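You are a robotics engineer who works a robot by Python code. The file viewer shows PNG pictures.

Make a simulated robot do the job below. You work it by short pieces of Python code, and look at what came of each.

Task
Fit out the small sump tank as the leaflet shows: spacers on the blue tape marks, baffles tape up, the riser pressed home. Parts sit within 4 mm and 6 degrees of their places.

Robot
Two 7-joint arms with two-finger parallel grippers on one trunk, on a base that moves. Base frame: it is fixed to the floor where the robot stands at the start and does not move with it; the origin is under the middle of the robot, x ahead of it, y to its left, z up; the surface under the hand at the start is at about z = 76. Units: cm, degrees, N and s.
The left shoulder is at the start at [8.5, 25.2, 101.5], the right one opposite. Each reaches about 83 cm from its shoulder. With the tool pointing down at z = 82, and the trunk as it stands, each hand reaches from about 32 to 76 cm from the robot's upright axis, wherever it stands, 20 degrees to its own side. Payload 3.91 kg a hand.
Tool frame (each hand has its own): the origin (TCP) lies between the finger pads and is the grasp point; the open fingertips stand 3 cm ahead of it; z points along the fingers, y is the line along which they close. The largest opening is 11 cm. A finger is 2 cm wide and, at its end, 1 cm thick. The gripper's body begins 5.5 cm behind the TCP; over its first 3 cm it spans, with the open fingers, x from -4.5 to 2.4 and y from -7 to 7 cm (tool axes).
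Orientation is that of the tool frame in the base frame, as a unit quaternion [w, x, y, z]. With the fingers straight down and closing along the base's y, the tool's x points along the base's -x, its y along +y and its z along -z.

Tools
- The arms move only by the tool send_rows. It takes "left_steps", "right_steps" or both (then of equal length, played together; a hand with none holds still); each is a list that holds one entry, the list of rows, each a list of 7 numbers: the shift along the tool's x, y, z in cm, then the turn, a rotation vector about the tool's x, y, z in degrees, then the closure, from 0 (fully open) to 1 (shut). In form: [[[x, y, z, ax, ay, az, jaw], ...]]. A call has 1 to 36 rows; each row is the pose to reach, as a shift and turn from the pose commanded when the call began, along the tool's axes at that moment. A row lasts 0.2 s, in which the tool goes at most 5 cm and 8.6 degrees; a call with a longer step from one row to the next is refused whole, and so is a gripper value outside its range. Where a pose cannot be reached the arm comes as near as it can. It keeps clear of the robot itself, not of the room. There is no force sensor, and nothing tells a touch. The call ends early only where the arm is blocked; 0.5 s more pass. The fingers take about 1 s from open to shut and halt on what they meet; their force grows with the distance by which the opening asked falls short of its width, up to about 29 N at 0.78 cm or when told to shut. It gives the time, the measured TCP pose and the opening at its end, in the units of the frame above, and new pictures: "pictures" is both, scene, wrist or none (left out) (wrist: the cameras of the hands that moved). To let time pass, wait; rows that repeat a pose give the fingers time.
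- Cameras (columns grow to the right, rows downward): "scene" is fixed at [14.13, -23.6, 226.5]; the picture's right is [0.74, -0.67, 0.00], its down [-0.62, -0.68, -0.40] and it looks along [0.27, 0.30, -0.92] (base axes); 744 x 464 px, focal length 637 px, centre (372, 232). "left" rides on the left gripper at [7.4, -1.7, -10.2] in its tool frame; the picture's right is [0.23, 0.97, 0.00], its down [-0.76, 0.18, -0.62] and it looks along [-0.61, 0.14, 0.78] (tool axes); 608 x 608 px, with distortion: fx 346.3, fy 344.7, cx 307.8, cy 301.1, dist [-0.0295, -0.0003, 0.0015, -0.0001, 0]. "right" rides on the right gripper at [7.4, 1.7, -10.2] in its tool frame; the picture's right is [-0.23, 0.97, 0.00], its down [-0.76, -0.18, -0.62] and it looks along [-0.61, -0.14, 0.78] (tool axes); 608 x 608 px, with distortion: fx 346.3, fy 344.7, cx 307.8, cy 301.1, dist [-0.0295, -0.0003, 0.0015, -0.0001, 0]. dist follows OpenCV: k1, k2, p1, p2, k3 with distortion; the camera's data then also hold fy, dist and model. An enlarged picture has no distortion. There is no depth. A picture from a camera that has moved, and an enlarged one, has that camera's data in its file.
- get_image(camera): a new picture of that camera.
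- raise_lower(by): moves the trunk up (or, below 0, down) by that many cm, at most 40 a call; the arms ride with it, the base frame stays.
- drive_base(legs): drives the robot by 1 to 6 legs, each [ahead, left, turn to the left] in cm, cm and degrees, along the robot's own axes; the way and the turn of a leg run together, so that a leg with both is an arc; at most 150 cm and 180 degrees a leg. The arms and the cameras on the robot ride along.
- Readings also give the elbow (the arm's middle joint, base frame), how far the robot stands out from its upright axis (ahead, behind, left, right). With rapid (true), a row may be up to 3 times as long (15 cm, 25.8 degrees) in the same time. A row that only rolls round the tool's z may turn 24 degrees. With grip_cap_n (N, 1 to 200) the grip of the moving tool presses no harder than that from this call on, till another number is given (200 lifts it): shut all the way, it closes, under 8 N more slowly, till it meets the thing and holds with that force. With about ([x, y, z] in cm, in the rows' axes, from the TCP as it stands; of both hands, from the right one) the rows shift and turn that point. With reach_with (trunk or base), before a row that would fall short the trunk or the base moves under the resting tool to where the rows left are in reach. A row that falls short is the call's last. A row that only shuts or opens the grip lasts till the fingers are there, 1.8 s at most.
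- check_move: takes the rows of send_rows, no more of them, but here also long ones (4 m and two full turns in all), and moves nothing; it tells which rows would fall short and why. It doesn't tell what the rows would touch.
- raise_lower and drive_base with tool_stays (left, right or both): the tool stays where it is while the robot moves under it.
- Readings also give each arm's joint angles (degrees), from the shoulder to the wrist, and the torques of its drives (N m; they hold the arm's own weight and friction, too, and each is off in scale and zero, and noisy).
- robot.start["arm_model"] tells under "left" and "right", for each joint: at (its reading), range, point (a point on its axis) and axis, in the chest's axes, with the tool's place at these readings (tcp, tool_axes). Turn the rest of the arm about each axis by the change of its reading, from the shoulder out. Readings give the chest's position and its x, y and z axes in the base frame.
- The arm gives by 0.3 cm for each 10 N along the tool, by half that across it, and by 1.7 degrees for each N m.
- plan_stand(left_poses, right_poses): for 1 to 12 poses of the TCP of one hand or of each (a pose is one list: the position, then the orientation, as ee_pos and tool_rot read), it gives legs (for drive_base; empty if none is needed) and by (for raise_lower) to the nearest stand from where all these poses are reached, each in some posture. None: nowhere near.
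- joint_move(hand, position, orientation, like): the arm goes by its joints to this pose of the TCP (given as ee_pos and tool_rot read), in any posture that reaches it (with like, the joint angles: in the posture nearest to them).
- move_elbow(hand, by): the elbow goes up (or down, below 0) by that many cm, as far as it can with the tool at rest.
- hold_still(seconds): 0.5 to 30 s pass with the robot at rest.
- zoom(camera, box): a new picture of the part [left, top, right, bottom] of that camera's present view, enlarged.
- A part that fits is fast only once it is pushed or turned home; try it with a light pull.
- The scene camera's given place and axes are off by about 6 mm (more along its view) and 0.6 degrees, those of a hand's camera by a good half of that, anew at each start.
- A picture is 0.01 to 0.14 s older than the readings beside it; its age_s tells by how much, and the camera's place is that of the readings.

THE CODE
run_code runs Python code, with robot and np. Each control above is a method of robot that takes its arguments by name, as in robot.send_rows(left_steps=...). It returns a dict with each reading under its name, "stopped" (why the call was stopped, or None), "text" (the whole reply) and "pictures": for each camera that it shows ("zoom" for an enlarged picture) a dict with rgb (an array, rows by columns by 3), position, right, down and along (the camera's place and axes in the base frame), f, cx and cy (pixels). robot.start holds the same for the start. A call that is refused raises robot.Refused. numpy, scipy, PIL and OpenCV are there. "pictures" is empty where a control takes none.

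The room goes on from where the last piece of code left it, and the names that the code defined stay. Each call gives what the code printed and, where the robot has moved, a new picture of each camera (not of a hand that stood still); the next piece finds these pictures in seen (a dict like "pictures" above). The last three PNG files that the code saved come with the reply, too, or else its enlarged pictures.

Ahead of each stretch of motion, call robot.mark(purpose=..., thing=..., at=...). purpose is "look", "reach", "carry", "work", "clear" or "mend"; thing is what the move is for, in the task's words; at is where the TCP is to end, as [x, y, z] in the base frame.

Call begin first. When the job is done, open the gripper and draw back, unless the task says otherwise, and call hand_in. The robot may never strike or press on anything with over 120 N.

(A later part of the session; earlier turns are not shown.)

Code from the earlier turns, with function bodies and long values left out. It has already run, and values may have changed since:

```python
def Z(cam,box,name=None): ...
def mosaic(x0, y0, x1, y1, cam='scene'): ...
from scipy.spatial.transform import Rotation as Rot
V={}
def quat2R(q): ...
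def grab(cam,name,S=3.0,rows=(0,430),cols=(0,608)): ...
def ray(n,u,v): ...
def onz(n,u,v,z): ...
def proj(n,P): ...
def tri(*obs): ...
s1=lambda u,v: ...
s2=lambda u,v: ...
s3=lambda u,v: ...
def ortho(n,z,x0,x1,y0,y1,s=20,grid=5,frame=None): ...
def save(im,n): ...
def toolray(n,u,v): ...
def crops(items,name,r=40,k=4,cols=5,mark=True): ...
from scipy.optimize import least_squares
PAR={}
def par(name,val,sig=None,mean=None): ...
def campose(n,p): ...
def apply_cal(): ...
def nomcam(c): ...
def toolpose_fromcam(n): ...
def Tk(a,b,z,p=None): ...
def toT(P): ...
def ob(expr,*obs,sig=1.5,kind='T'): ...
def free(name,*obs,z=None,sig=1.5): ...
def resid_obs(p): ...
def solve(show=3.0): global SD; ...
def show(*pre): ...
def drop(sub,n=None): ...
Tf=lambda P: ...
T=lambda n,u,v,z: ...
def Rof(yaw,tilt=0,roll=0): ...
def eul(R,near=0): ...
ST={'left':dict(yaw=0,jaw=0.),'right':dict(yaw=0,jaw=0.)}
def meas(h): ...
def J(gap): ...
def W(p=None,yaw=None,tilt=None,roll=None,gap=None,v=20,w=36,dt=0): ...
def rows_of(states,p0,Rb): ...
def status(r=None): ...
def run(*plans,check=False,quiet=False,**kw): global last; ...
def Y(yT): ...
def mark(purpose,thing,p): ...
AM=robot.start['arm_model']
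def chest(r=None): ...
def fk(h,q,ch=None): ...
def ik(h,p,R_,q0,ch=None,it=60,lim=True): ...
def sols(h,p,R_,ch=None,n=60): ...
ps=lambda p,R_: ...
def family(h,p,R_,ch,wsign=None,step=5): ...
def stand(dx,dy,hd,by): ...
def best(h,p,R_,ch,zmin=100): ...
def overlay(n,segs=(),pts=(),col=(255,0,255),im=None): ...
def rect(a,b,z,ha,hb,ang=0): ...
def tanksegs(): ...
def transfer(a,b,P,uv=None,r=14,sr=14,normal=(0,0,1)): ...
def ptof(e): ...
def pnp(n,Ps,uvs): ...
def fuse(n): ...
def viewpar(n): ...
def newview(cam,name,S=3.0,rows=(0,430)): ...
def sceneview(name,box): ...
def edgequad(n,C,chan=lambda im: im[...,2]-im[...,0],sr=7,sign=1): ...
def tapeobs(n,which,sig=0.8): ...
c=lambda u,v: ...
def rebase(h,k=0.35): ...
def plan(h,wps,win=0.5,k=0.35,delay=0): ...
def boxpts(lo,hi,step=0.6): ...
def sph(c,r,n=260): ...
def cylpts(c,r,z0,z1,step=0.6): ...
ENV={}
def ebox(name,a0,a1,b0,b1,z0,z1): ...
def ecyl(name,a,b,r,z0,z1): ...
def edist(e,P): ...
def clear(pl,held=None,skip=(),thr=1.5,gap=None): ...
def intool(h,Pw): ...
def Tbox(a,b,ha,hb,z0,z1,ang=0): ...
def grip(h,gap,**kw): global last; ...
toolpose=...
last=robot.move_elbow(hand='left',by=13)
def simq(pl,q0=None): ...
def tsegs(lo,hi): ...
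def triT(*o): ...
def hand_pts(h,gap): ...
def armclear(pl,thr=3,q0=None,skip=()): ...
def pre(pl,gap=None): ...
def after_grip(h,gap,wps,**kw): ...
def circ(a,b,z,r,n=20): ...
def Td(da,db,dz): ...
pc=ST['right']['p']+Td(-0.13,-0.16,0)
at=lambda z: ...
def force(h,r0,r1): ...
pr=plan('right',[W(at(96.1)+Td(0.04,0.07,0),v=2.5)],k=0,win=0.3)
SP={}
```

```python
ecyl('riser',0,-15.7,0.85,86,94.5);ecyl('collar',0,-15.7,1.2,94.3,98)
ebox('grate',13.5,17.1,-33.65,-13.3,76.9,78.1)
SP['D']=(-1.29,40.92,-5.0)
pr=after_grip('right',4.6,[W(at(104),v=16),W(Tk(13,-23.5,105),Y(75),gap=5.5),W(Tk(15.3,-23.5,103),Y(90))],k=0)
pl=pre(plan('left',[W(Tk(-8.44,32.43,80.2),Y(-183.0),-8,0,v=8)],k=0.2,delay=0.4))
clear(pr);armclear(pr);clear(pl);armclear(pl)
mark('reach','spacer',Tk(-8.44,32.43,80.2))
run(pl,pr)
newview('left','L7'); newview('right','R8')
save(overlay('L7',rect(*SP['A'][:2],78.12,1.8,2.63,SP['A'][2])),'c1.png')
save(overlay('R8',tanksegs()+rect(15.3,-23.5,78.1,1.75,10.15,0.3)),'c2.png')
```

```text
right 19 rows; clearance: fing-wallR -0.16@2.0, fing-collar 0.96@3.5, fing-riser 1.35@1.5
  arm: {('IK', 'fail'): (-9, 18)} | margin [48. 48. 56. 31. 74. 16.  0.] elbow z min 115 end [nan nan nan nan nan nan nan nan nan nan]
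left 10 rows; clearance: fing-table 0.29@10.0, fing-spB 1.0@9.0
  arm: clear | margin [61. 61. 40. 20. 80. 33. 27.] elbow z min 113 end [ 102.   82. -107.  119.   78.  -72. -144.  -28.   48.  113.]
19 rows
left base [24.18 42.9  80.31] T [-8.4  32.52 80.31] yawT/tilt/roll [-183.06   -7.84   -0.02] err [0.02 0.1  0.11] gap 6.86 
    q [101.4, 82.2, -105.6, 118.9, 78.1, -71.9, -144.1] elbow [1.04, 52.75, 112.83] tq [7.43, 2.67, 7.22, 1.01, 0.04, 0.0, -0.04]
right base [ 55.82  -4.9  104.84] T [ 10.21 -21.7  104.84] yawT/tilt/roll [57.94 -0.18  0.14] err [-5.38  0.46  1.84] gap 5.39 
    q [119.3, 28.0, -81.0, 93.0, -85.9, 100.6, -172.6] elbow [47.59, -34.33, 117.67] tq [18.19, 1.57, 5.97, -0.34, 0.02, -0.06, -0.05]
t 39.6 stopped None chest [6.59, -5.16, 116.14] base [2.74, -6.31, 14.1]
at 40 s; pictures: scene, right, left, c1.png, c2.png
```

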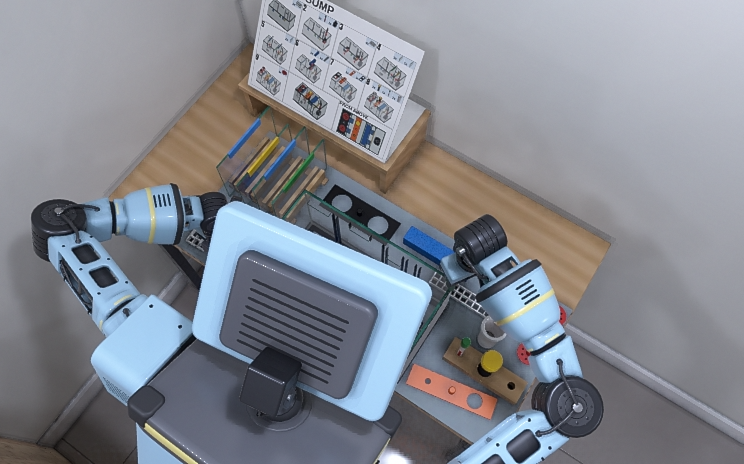

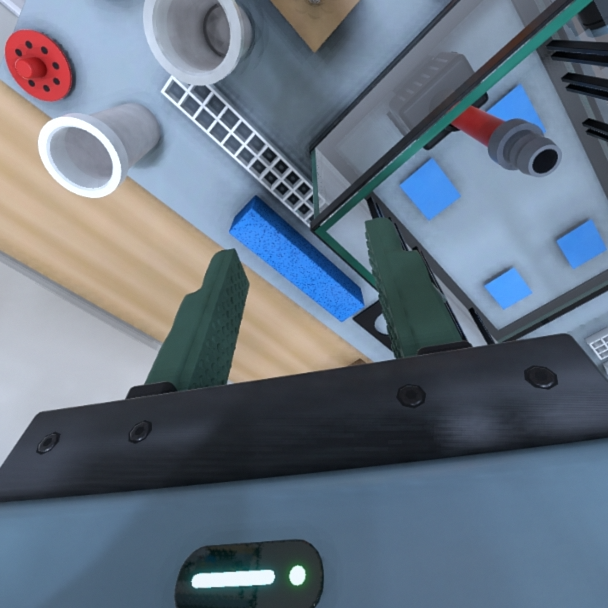

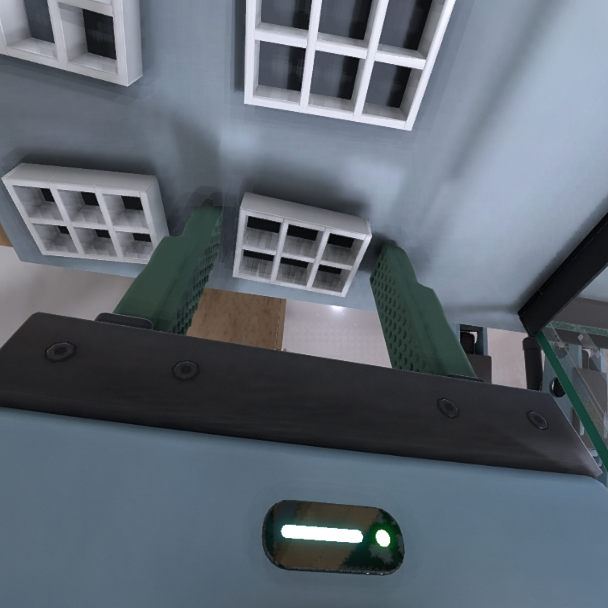

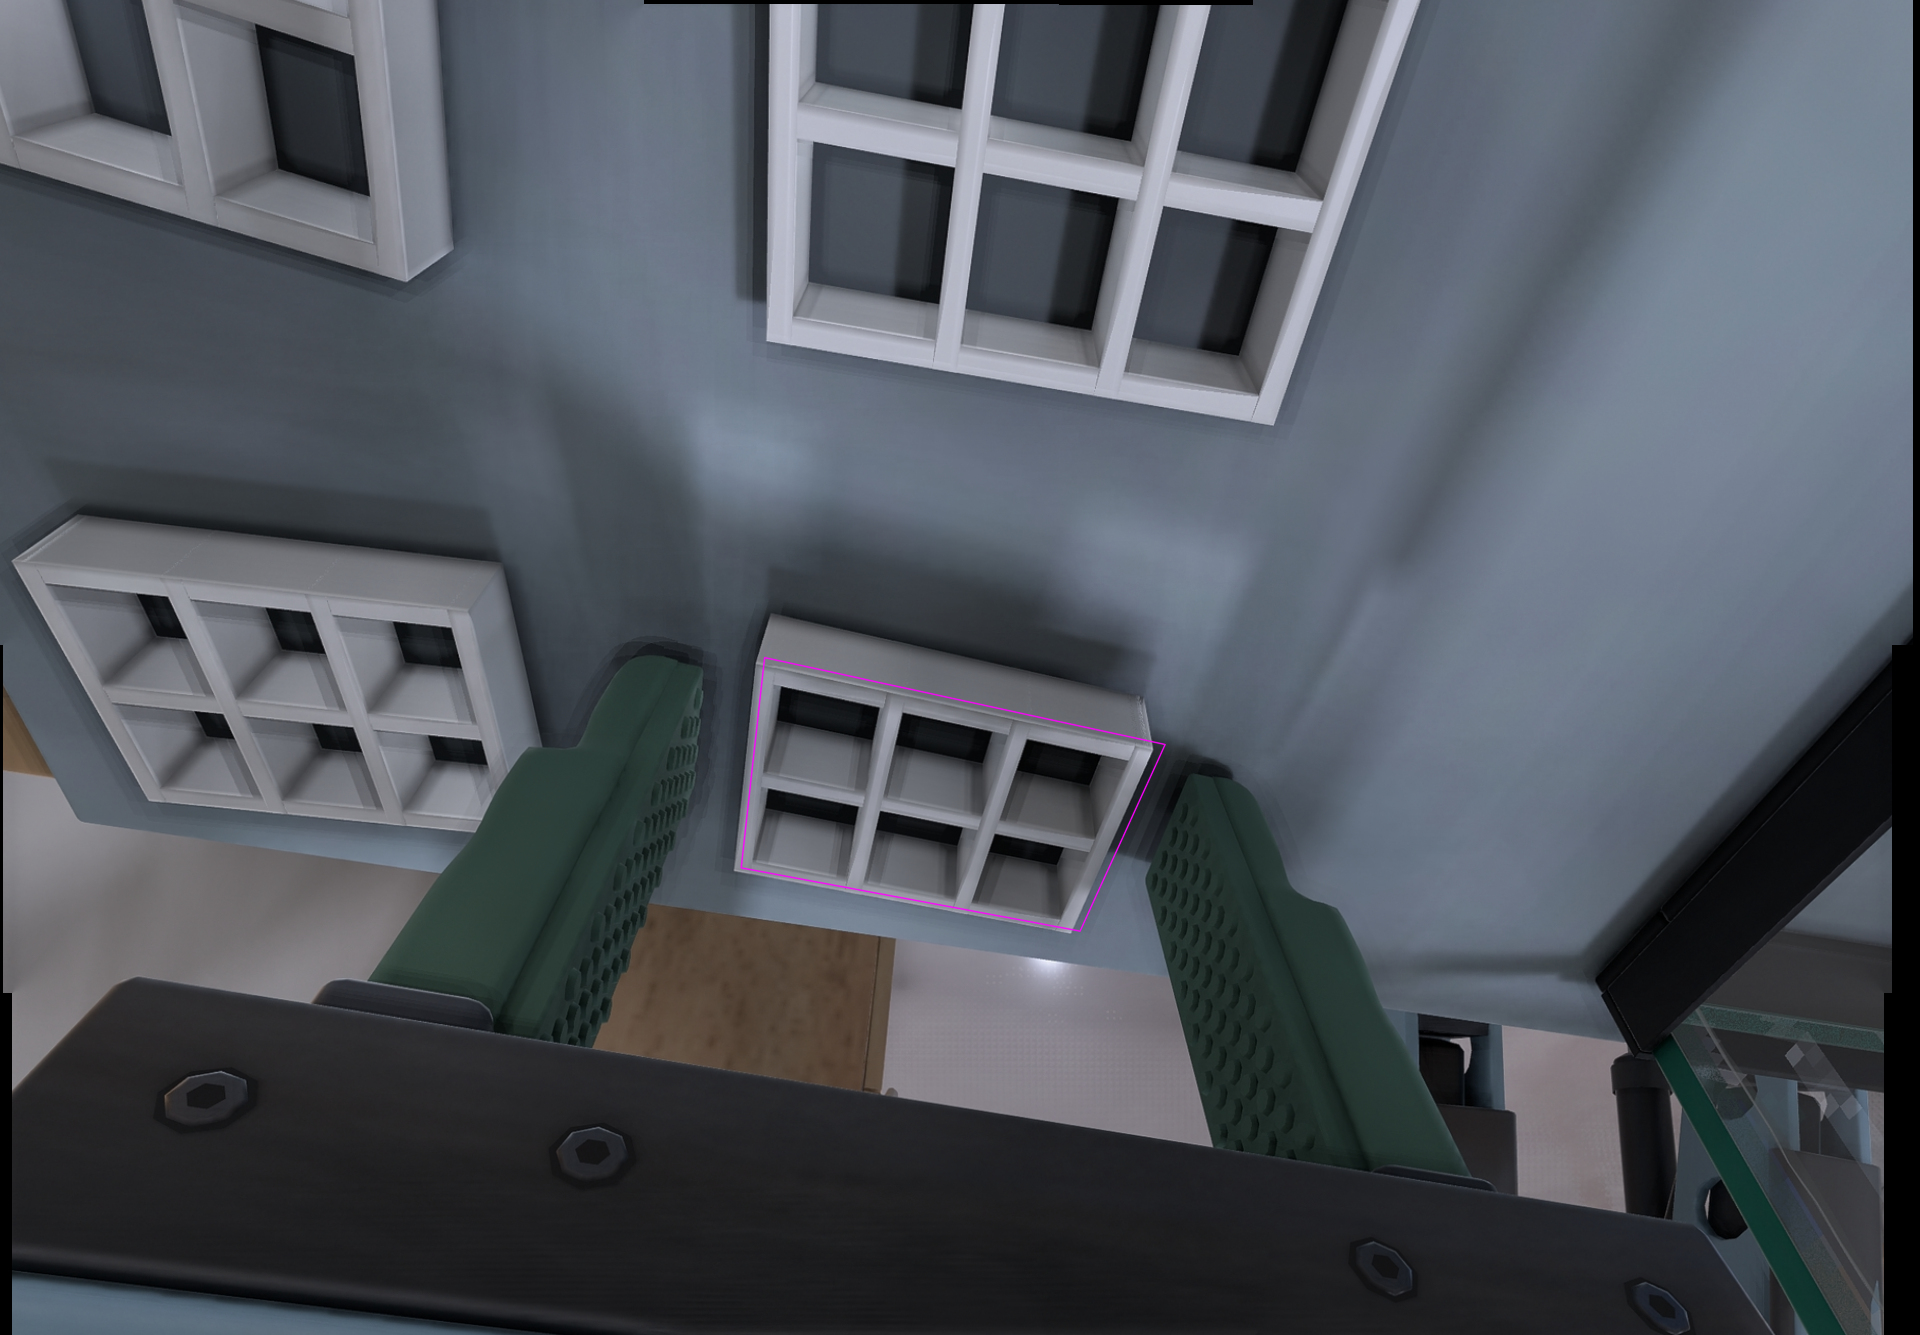

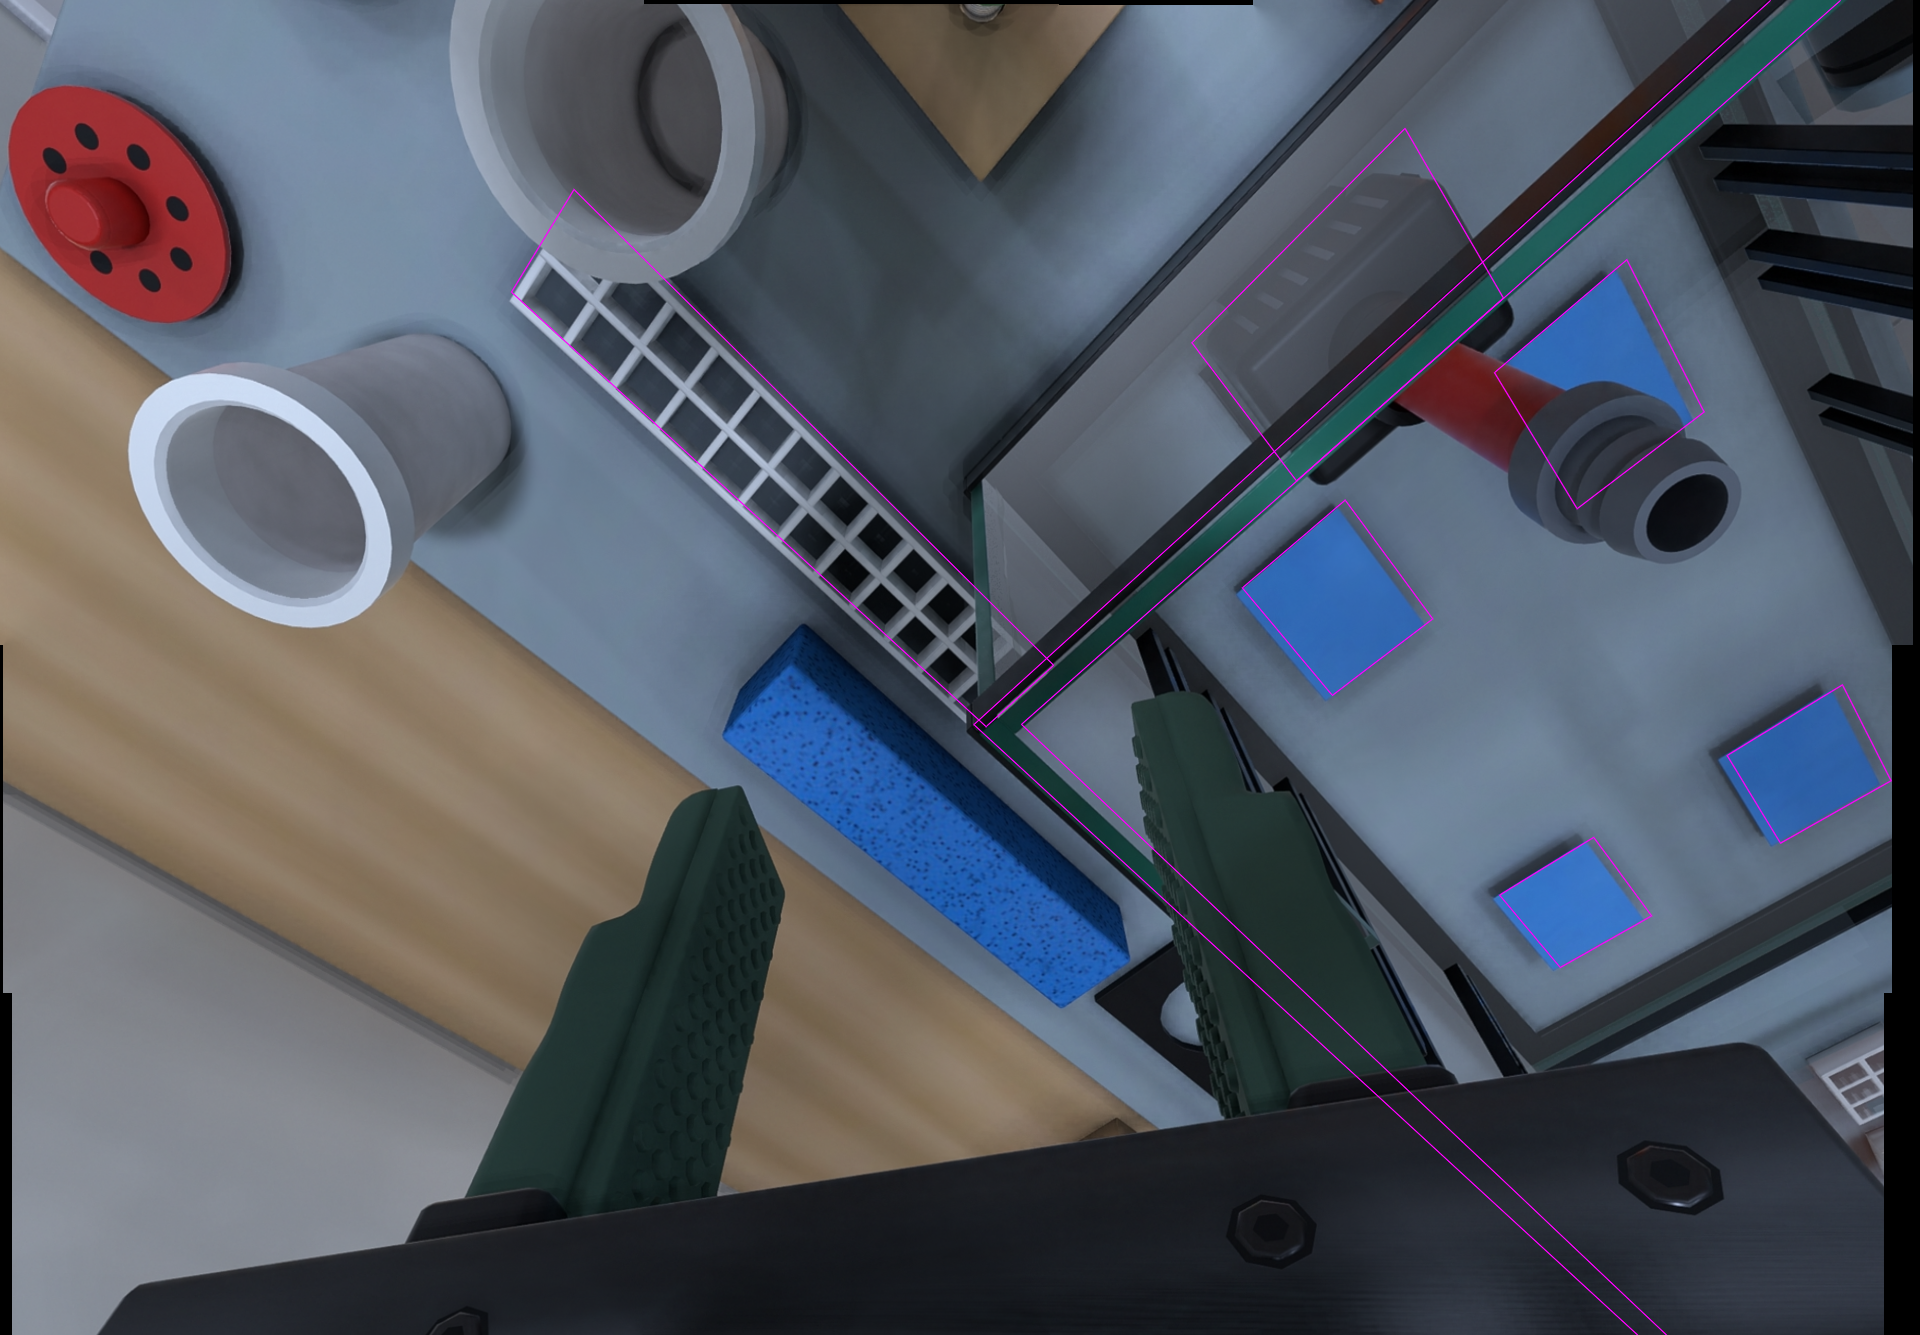

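```python
ST['right']['p'],ST['right']['R']=meas('right'); ST['right']['yaw']=Y(58); ST['right']['jaw']=J(5.35)
_run=run
def run(*plans,**kw):
    r=_run(*plans,**kw)
    if not kw.get('check') and ('short' in r['text'] or r['stopped']): print('!!',[l for l in r['text'].split('\n') if 'short' in l or 'stop' in l])
    return r
def clear(pl,held=None,skip=(),thr=1.5,gap=None,ok=()):
    h=pl['h']; S=np.vstack([np.r_[pl['p0'],eul(pl['Rb'],pl['states'][0][3]),pl['states'][0][6]],pl['states']]); S=np.vstack([S[:1]]+[[(S[i]+S[i+1])/2,S[i+1]] for i in range(len(S)-1)])
    res={}
    for i,s in enumerate(S):
        d=hand_pts(h,gap if gap is not None else 11*(1-s[6]))
        if held is not None: d['held']=held
        R_=Rof(*s[3:6])
        for k,P in d.items():
            Pw=toT(P@R_.T+s[:3]); c=Pw.mean(0,keepdims=True); rad=np.linalg.norm(Pw-c,axis=1).max()
            for n,e in ENV.items():
                if n in skip or edist(e,c)[0]>rad+thr: continue
                m=edist(e,Pw).min()
                if m<thr and m<res.get((k,n),(9,))[0]: res[k,n]=(round(float(m),2),i/2)
    print(h,len(pl['states']),'rows; clearance:',', '.join(f'{k[0]}-{k[1]} {v[0]}@{v[1]}' for k,v in sorted(res.items(),key=lambda x:x[1][0])) or 'all > %.1f'%thr)
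    return min([9]+[v[0] for k,v in res.items() if not any((k[0]+'-'+k[1]).startswith(o) for o in ok)])
def safe(pl,held=None,gap=None,ok=(),need=0.35,skip=()):
    m=clear(pl,held,gap=gap,ok=ok,skip=skip); h=pl['h']; Q=simq(pl); res={}; rg=np.array(AM[h]['range'])
    for i,q in enumerate(Q):
        if np.isnan(q[0]): res['IK','fail']=(-9,i); continue
        pts=toT(fk(h,q[:7])[2]); e,w,s=pts[3],pts[5],pts[1]
        for nm,P,r in (('fore',w+(e-w)*np.linspace(.25,.55,5)[:,None],6.0),('fore2',w+(e-w)*np.linspace(.55,1,5)[:,None],4.5),('elbow',e[None],7),('upper',e+(s-e)*np.linspace(0,1,6)[:,None],5)):
            for n,E in ENV.items():
                d=edist(E,P).min()-r
                if d<3 and d<res.get((nm,n),(9,))[0]: res[nm,n]=(round(float(d),1),i)
    mg=np.nanmin(np.minimum(Q[:,:7]-rg[:,0],rg[:,1]-Q[:,:7]),0)
    print('  arm:',res or 'clear','| margin',mg.round(0),'elbow z min %.0f'%np.nanmin(Q[:,9]),'end',Q[-1].round(0))
    t=robot.check_move(**{h+'_steps':[rows_of(pl['states'][np.unique(np.linspace(0,len(pl['states'])-1,36).round().astype(int))],pl['p0'],pl['Rb'])]})['text']
    good=m>=need and min([9]+[v[0] for v in res.values()])>1.0 and 'every row is in reach' in t
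    if not good: print('  NOT RUN:',t)
    return good
print('spacer height',T('L7',771,614,76.9),T('L7',757,663,78.12),T('L7',453,249,76.9),T('L7',407,281,78.12))
g=grip('left',0)
held=intool('left',Tbox(*SP['A'][:2],1.8,2.63,76.9,78.12,SP['A'][2]))
pl=plan('left',[W(Tk(-8.3,32,84),v=12),W(Tk(-7.5,30,102),v=22),W(Tk(-4.6,13,102),Y(-180),v=22),W(Tk(-4.43,11.16,96)),W(Tk(-4.43,11.16,82.6),v=16)],k=0.2)
if 4.9<g<5.5 and safe(pl,held,g,ok=('held-table','fing-table')):
    mark('carry','spacer',Tk(-4.43,11.16,81.2)); run(pl); newview('left','L8')
    save(overlay('L8',tanksegs()),'c1.png')
```

```text
spacer height [-6.96 35.05 76.9 ] [-6.96 35.05 78.12] [-3.42 38.54 76.9 ] [-3.42 38.54 78.12]
left gap 5.13 stopped None
left 18 rows; clearance: held-table 0.12@0.0, fing-table 0.31@0.0, held-floor 1.44@18.0
  arm: {('fore', 'wallL'): (1.8, 17)} | margin [47. 61. 42. 15. 59. 13. 28.] elbow z min 109 end [ 103.   50. -101.  121.   79.  -79. -107.  -12.   39.  109.]
18 rows
left base [33.33 23.14 82.46] T [-4.51 11.09 82.46] yawT/tilt/roll [-179.69   -7.85    0.1 ] err [-0.06 -0.09 -0.14] gap 5.13 
    q [102.6, 49.4, -101.7, 120.8, 79.4, -78.5, -106.8] elbow [18.58, 47.97, 109.53] tq [12.84, 1.33, 7.96, 2.26, 0.02, 0.0, 0.02]
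right base [ 55.83  -4.93 104.82] T [ 10.21 -21.73 104.82] yawT/tilt/roll [57.87 -0.12  0.23] err [ 0.01 -0.03 -0.02] gap 5.39 
    q [119.1, 28.1, -81.1, 93.1, -86.1, 100.4, -172.5] elbow [47.39, -34.5, 118.08] tq [17.74, 1.27, 6.46, -1.01, -0.04, 0.1, -0.11]
t 44.7 stopped None chest [6.54, -5.25, 116.23] base [2.74, -6.31, 14.1]
at 45 s; pictures: scene, left, c1.png
```

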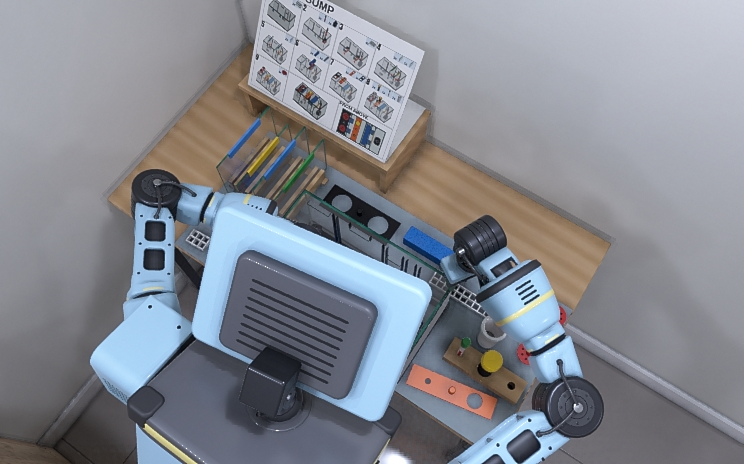

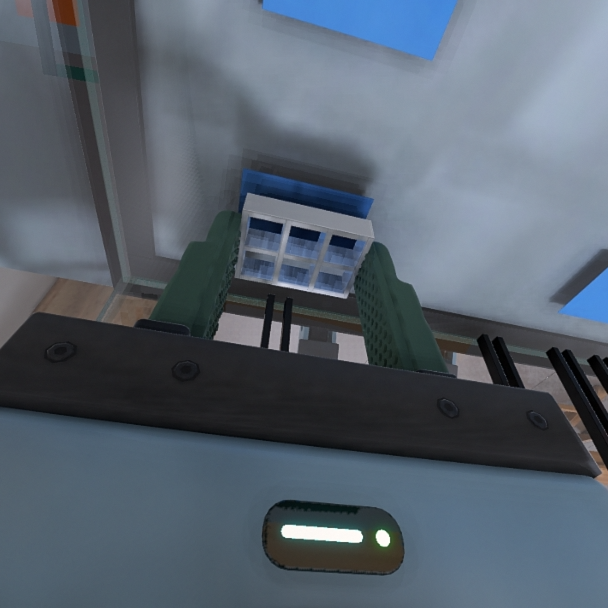

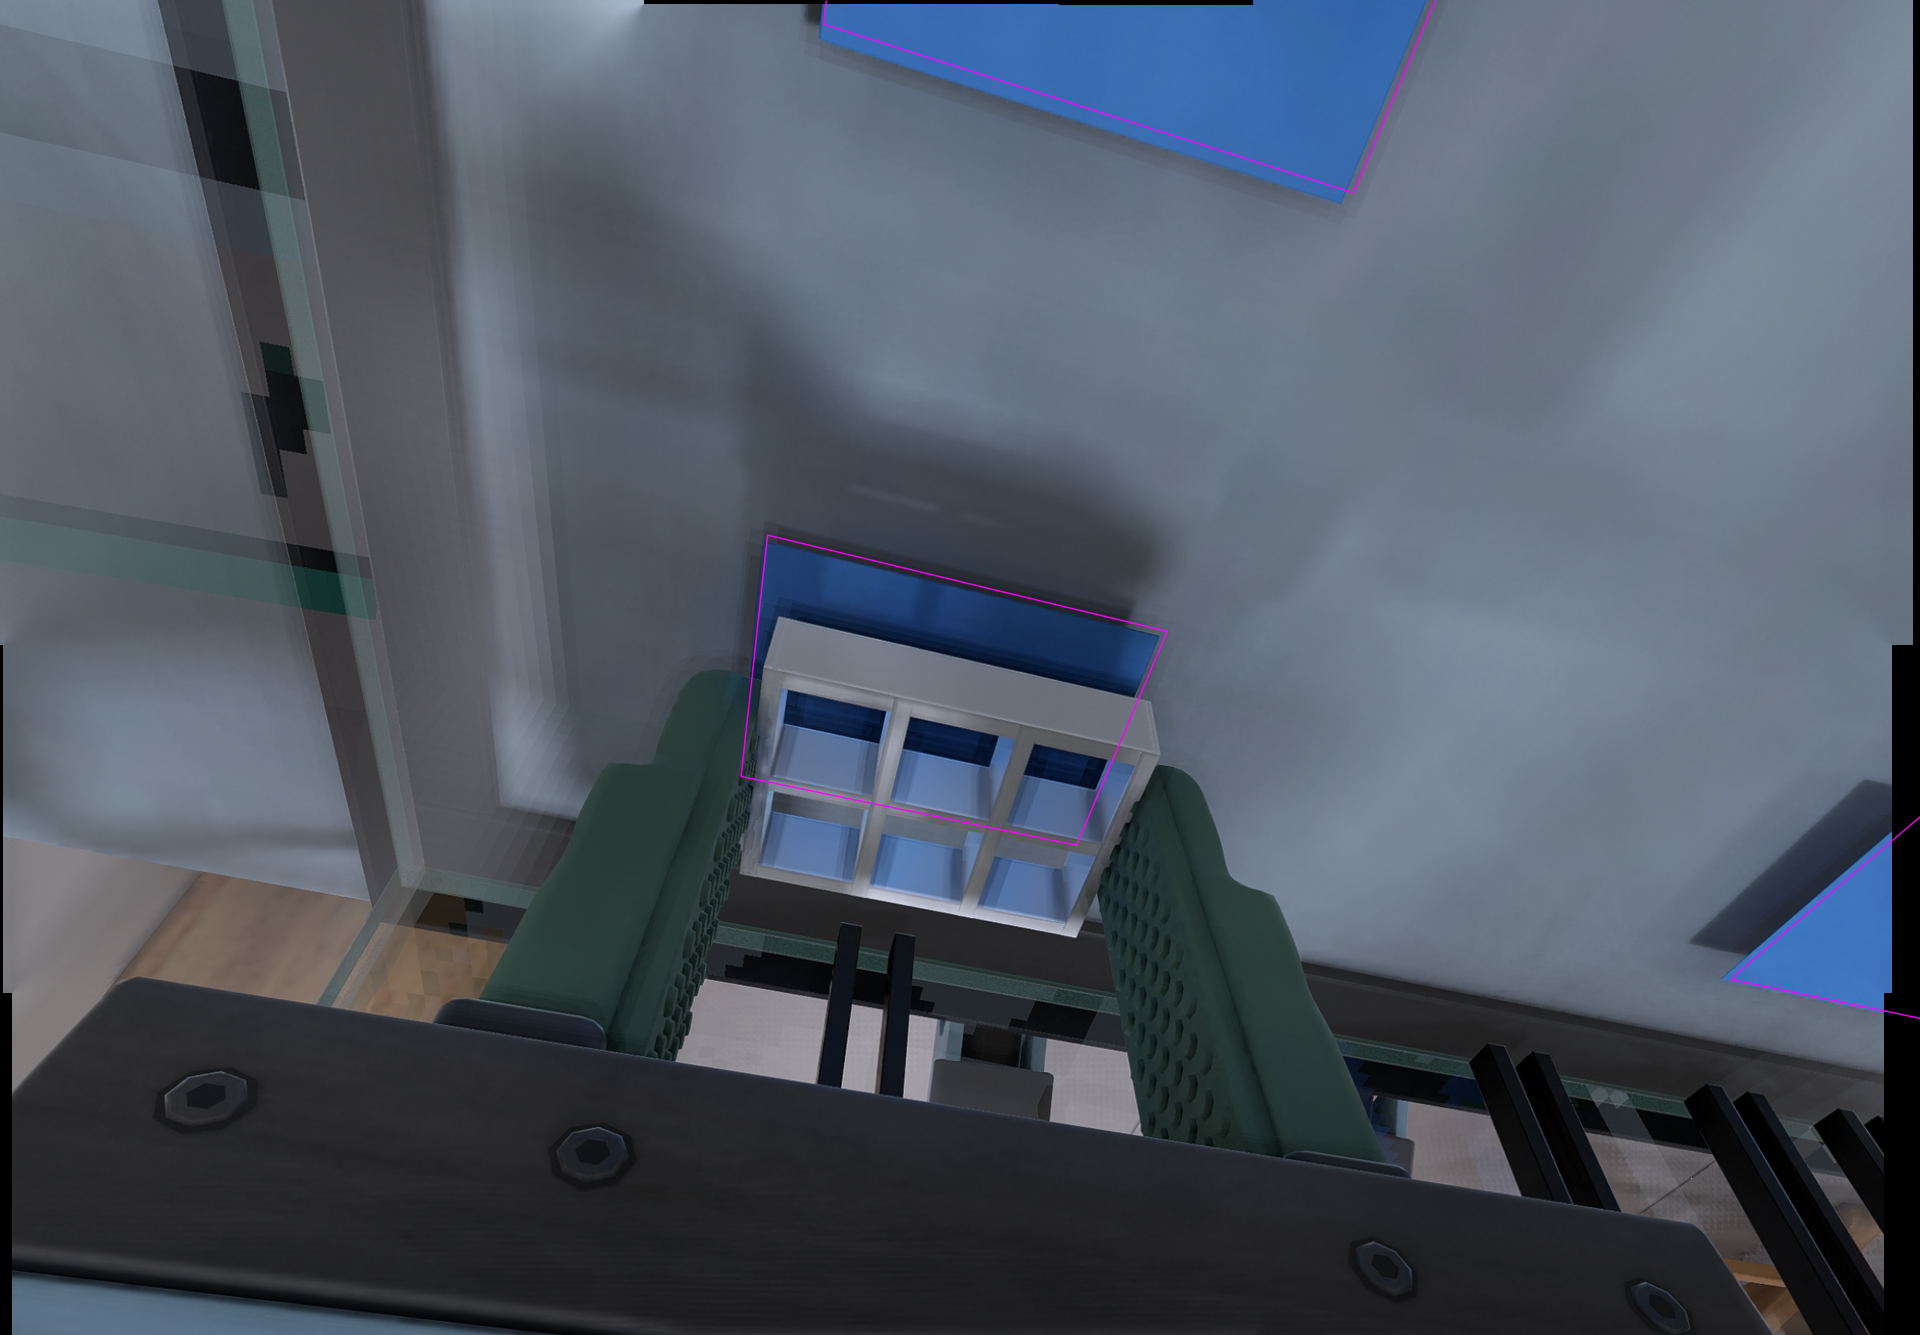

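```python
FIX={}
_campose=campose
def campose(n,p):
    if n in FIX and n+'_t0' not in p: p=dict(p,**FIX[n])
    return _campose(n,p)
def localize(n,pairs,sig=1.5,sp=0.08,sr=0.1):
    Ps=np.array([ptof(e) if isinstance(e,str) else e for e,_ in pairs]); U=np.array([u for _,u in pairs],float); w=V[n]
    keys=[f'{n}_t{i}' for i in range(3)]+[f'{n}_r{i}' for i in range(3)]
    def f(x):
        pos,Rn=_campose(n,dict(PAR,**dict(zip(keys,x)))); d=(Ps-pos)@Rn
        return np.r_[((np.c_[w['cx']+w['f']*d[:,0]/d[:,2],w['cy']+w['f']*d[:,1]/d[:,2]]-U)/sig).ravel(),x[:3]/sp,x[3:]/sr]
    s=least_squares(f,np.zeros(6),loss='soft_l1',f_scale=2); FIX[n]=dict(zip(keys,s.x)); apply_cal()
    print(n,'corr',s.x,'res px',np.linalg.norm(s.fun[:-6].reshape(-1,2)*sig,axis=1).round(1),'TCP',toT(toolpose(n)[0]),'cmd',toT(V[n]['cmd'][0]))
def toolpose(n):
    tp,R_=toolpose_fromcam(n); p=PAR if n+'_t0' in PAR else FIX.get(n)
    if p:
        Rd=Rot.from_rotvec(np.radians([p[f'{n}_r{i}'] for i in range(3)])).as_matrix(); cp=V[n]['raw']['position']
        tp=cp+np.array([p[f'{n}_t{i}'] for i in range(3)])+Rd@(tp-cp); R_=Rd@R_
    return tp,R_
def fitpose(items,x0,prior=(5,5,5,10,2,2),sig=1.5):
    """items: (view, model point, pixel); x=(a,b,z,yaw,rot_a,rot_b) in the tank frame"""
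    def place(x,m): return Tf(np.array(m,float)@Rot.from_euler('ZXY',x[3:],degrees=True).as_matrix().T+x[:3])
    def f(x): return np.r_[np.concatenate([(proj(n,place(x,m))-u)/sig for n,m,u in items]),(x-x0)/prior]
    x0=np.array(x0,float); s=least_squares(f,x0,loss='soft_l1',f_scale=2)
    print('pose',s.x,'±',np.sqrt(np.diag(np.linalg.inv(s.jac.T@s.jac))),'res',np.linalg.norm(s.fun[:-6].reshape(-1,2)*sig,axis=1).round(1)); return s.x
def tp_(sa,b,i,j): return f'({sa}*ta+{i}*hw,{b}+{j}*hl,zf)'
localize('L8',[(tp_(-1,'tbl',1,1),(766,543)),(tp_(-1,'tbl',1,-1),(1158,636)),(tp_(1,'tbl',-1,1),(819,39)),(tp_(1,'tbl',-1,-1),(1342,204)),(tp_(-1,'tbr',-1,1),(1724,978))])
ha,hb,hs=1.79,2.625,1.22
x=fitpose([('L8',(ha,hb,hs),(763,666)),('L8',(ha,-hb,hs),(1160,753)),('L8',(-ha,-hb,hs),(1077,937)),('L8',(-ha,hb,hs),(740,873)),('L8',(ha,hb,0),(778,616)),('L8',(ha,-hb,0),(1151,703))],[-4.8,11.16,79.2,0,0,0])
print('rails near',[T('L8',*q,78.2) for q in [(840,923),(862,925),(892,933),(915,936)]])
```

```text
L8 corr [ 0.13  0.    0.07 -0.04 -0.04 -0.1 ] res px [1.9 3.2 0.7 0.6 1.8] TCP [-4.38 11.04 82.52] cmd [-4.43 11.16 82.6 ]
pose [-4.87 11.02 79.1   0.2  -0.4   0.14] ± [0.03 0.01 0.04 0.32 0.53 0.5 ] res [0.4 0.4 0.4 0.4 1.1 0.8]
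rails near [array([-9.47, 11.93, 78.2 ]), array([-9.42, 11.53, 78.2 ]), array([-9.48, 10.95, 78.2 ]), array([-9.45, 10.52, 78.2 ])]
at 45 s; pictures: none, as the robot has not moved
```

```python
for s,nm in ((1,'F'),(-1,'N')):
    for i,b in enumerate((11.17,-2.51,-7.81,-11.18)): ebox(f'rail{nm}{i}',*sorted([s*9.45,s*10.47]),b-.75,b+.75,78,93.7)
def setdown(h,d,dyaw=0,v=3,**kw):
    p=ST[h]['p']+Td(*d)
    pl=plan(h,[W(ST[h]['p']+Td(d[0],d[1],d[2]*0.4),ST[h]['yaw']+dyaw,v=v),W(p,v=v)],k=0,win=0.3); return run(pl,**kw)
setdown('left',(0.08,0.14,-1.25),-0.2)
ebox('spNL',-6.6,-3,8.5,13.8,77.9,79.15); ENV.pop('spB')
a,b,y=SP['B']; p=ST['left']['p']
pl=after_grip('left',6.7,[W(p+[0,0,4],v=14),W(Tk(-4.6,12,102),v=22),W(Tk(a,b-2,102),Y(-180+y),-6,v=22),W(Tk(a+.27,b,95)),W(Tk(a+.27,b,84),v=20),W(Tk(a+.27,b,80.2),v=8)],k=0)
if safe(pl,ok=('fing-table','fing-floor','fing-spNL')):
    mark('reach','spacer',Tk(a+.27,b,80.2)); run(pl); newview('left','L9')
    save(overlay('L9',rect(a,b,78.12,1.8,2.63,y)),'c1.png')
```

```text
4 rows
left base [33.4  23.24 81.29] T [-4.42 11.17 81.29] yawT/tilt/roll [-180.28   -7.96    0.07] err [-0.03 -0.14 -0.06] gap 5.13 
    q [101.4, 49.2, -102.2, 119.7, 78.2, -77.6, -107.9] elbow [18.81, 47.62, 109.07] tq [12.54, 2.11, 7.98, 2.23, 0.03, 0.06, 0.02]
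right base [ 55.83  -4.93 104.81] T [ 10.21 -21.73 104.81] yawT/tilt/roll [57.87 -0.12  0.23] err [ 0.01 -0.03 -0.03] gap 5.39 
    q [119.1, 28.1, -81.1, 93.1, -86.1, 100.4, -172.5] elbow [47.39, -34.5, 118.08] tq [17.3, 0.8, 6.1, -0.08, -0.03, 0.11, -0.13]
t 45.9 stopped None chest [6.54, -5.26, 116.22] base [2.74, -6.31, 14.1]
left 22 rows; clearance: fing-table 0.31@22.0, fing-floor 0.38@1.0, fing-spNL 0.55@2.0, body-railN0 1.49@4.0
  arm: {('fore', 'wallN'): (3.0, 0), ('fore', 'wallL'): (0.7, 0)} | margin [47. 51. 38. 15. 59. 11. 17.] elbow z min 109 end [ 105.   89. -109.  109.   82.  -68. -154.  -33.   49.  114.]
  NOT RUN: every row is in reach
at 46 s; pictures: scene, left
```

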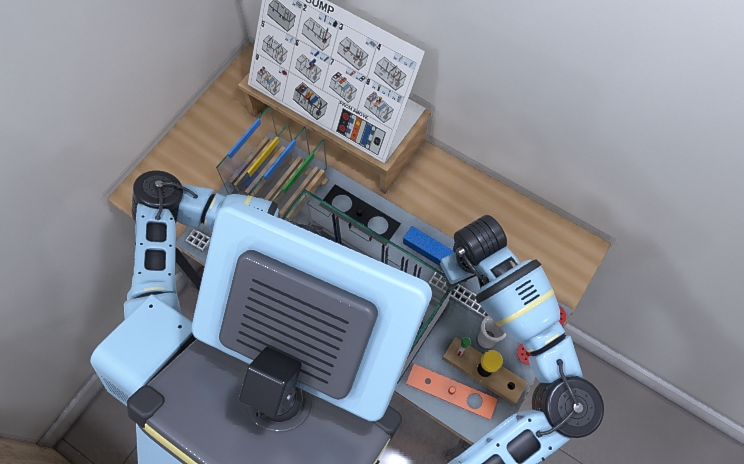

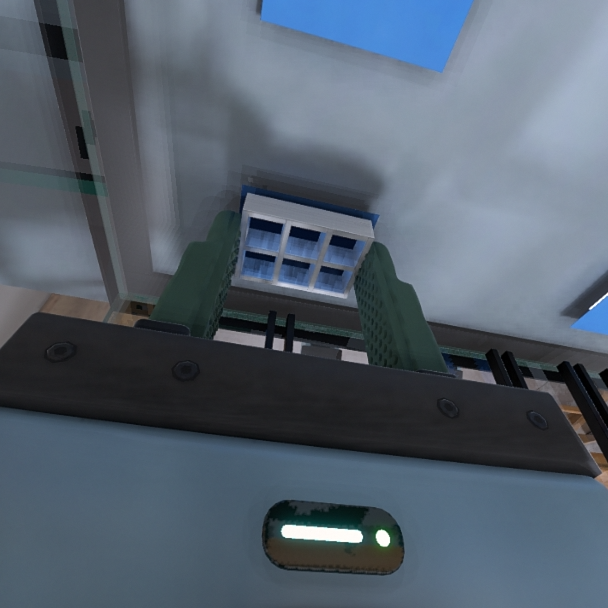

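```python
newview('left','L9'); crops([('L9',960,740)],'c2.png',r=260,k=2,cols=1,mark=False)
mark('reach','spacer',Tk(a+.27,b,80.2)); run(pl); newview('left','L10')
save(overlay('L10',rect(a,b,78.12,1.8,2.63,y)),'c1.png')
```

```text
22 rows
left base [22.09 50.99 80.29] T [-8.39 40.87 80.29] yawT/tilt/roll [-175.77   -5.69    0.01] err [0.12 0.01 0.09] gap 6.75 
    q [102.7, 89.5, -106.7, 109.5, 82.1, -67.9, -154.1] elbow [-3.39, 52.91, 113.64] tq [6.35, 3.34, 7.74, 0.65, -0.1, 0.01, 0.0]
right base [ 55.83  -4.93 104.81] T [ 10.21 -21.73 104.81] yawT/tilt/roll [57.87 -0.12  0.23] err [ 0.01 -0.03 -0.03] gap 5.39 
    q [118.8, 28.0, -80.7, 93.1, -86.4, 100.7, -172.5] elbow [47.63, -34.5, 117.95] tq [17.6, 0.82, 6.78, -0.8, 0.01, 0.07, -0.04]
t 50.9 stopped None chest [6.55, -5.25, 116.21] base [2.74, -6.31, 14.1]
at 51 s; pictures: scene, left, c2.png, c1.png
```

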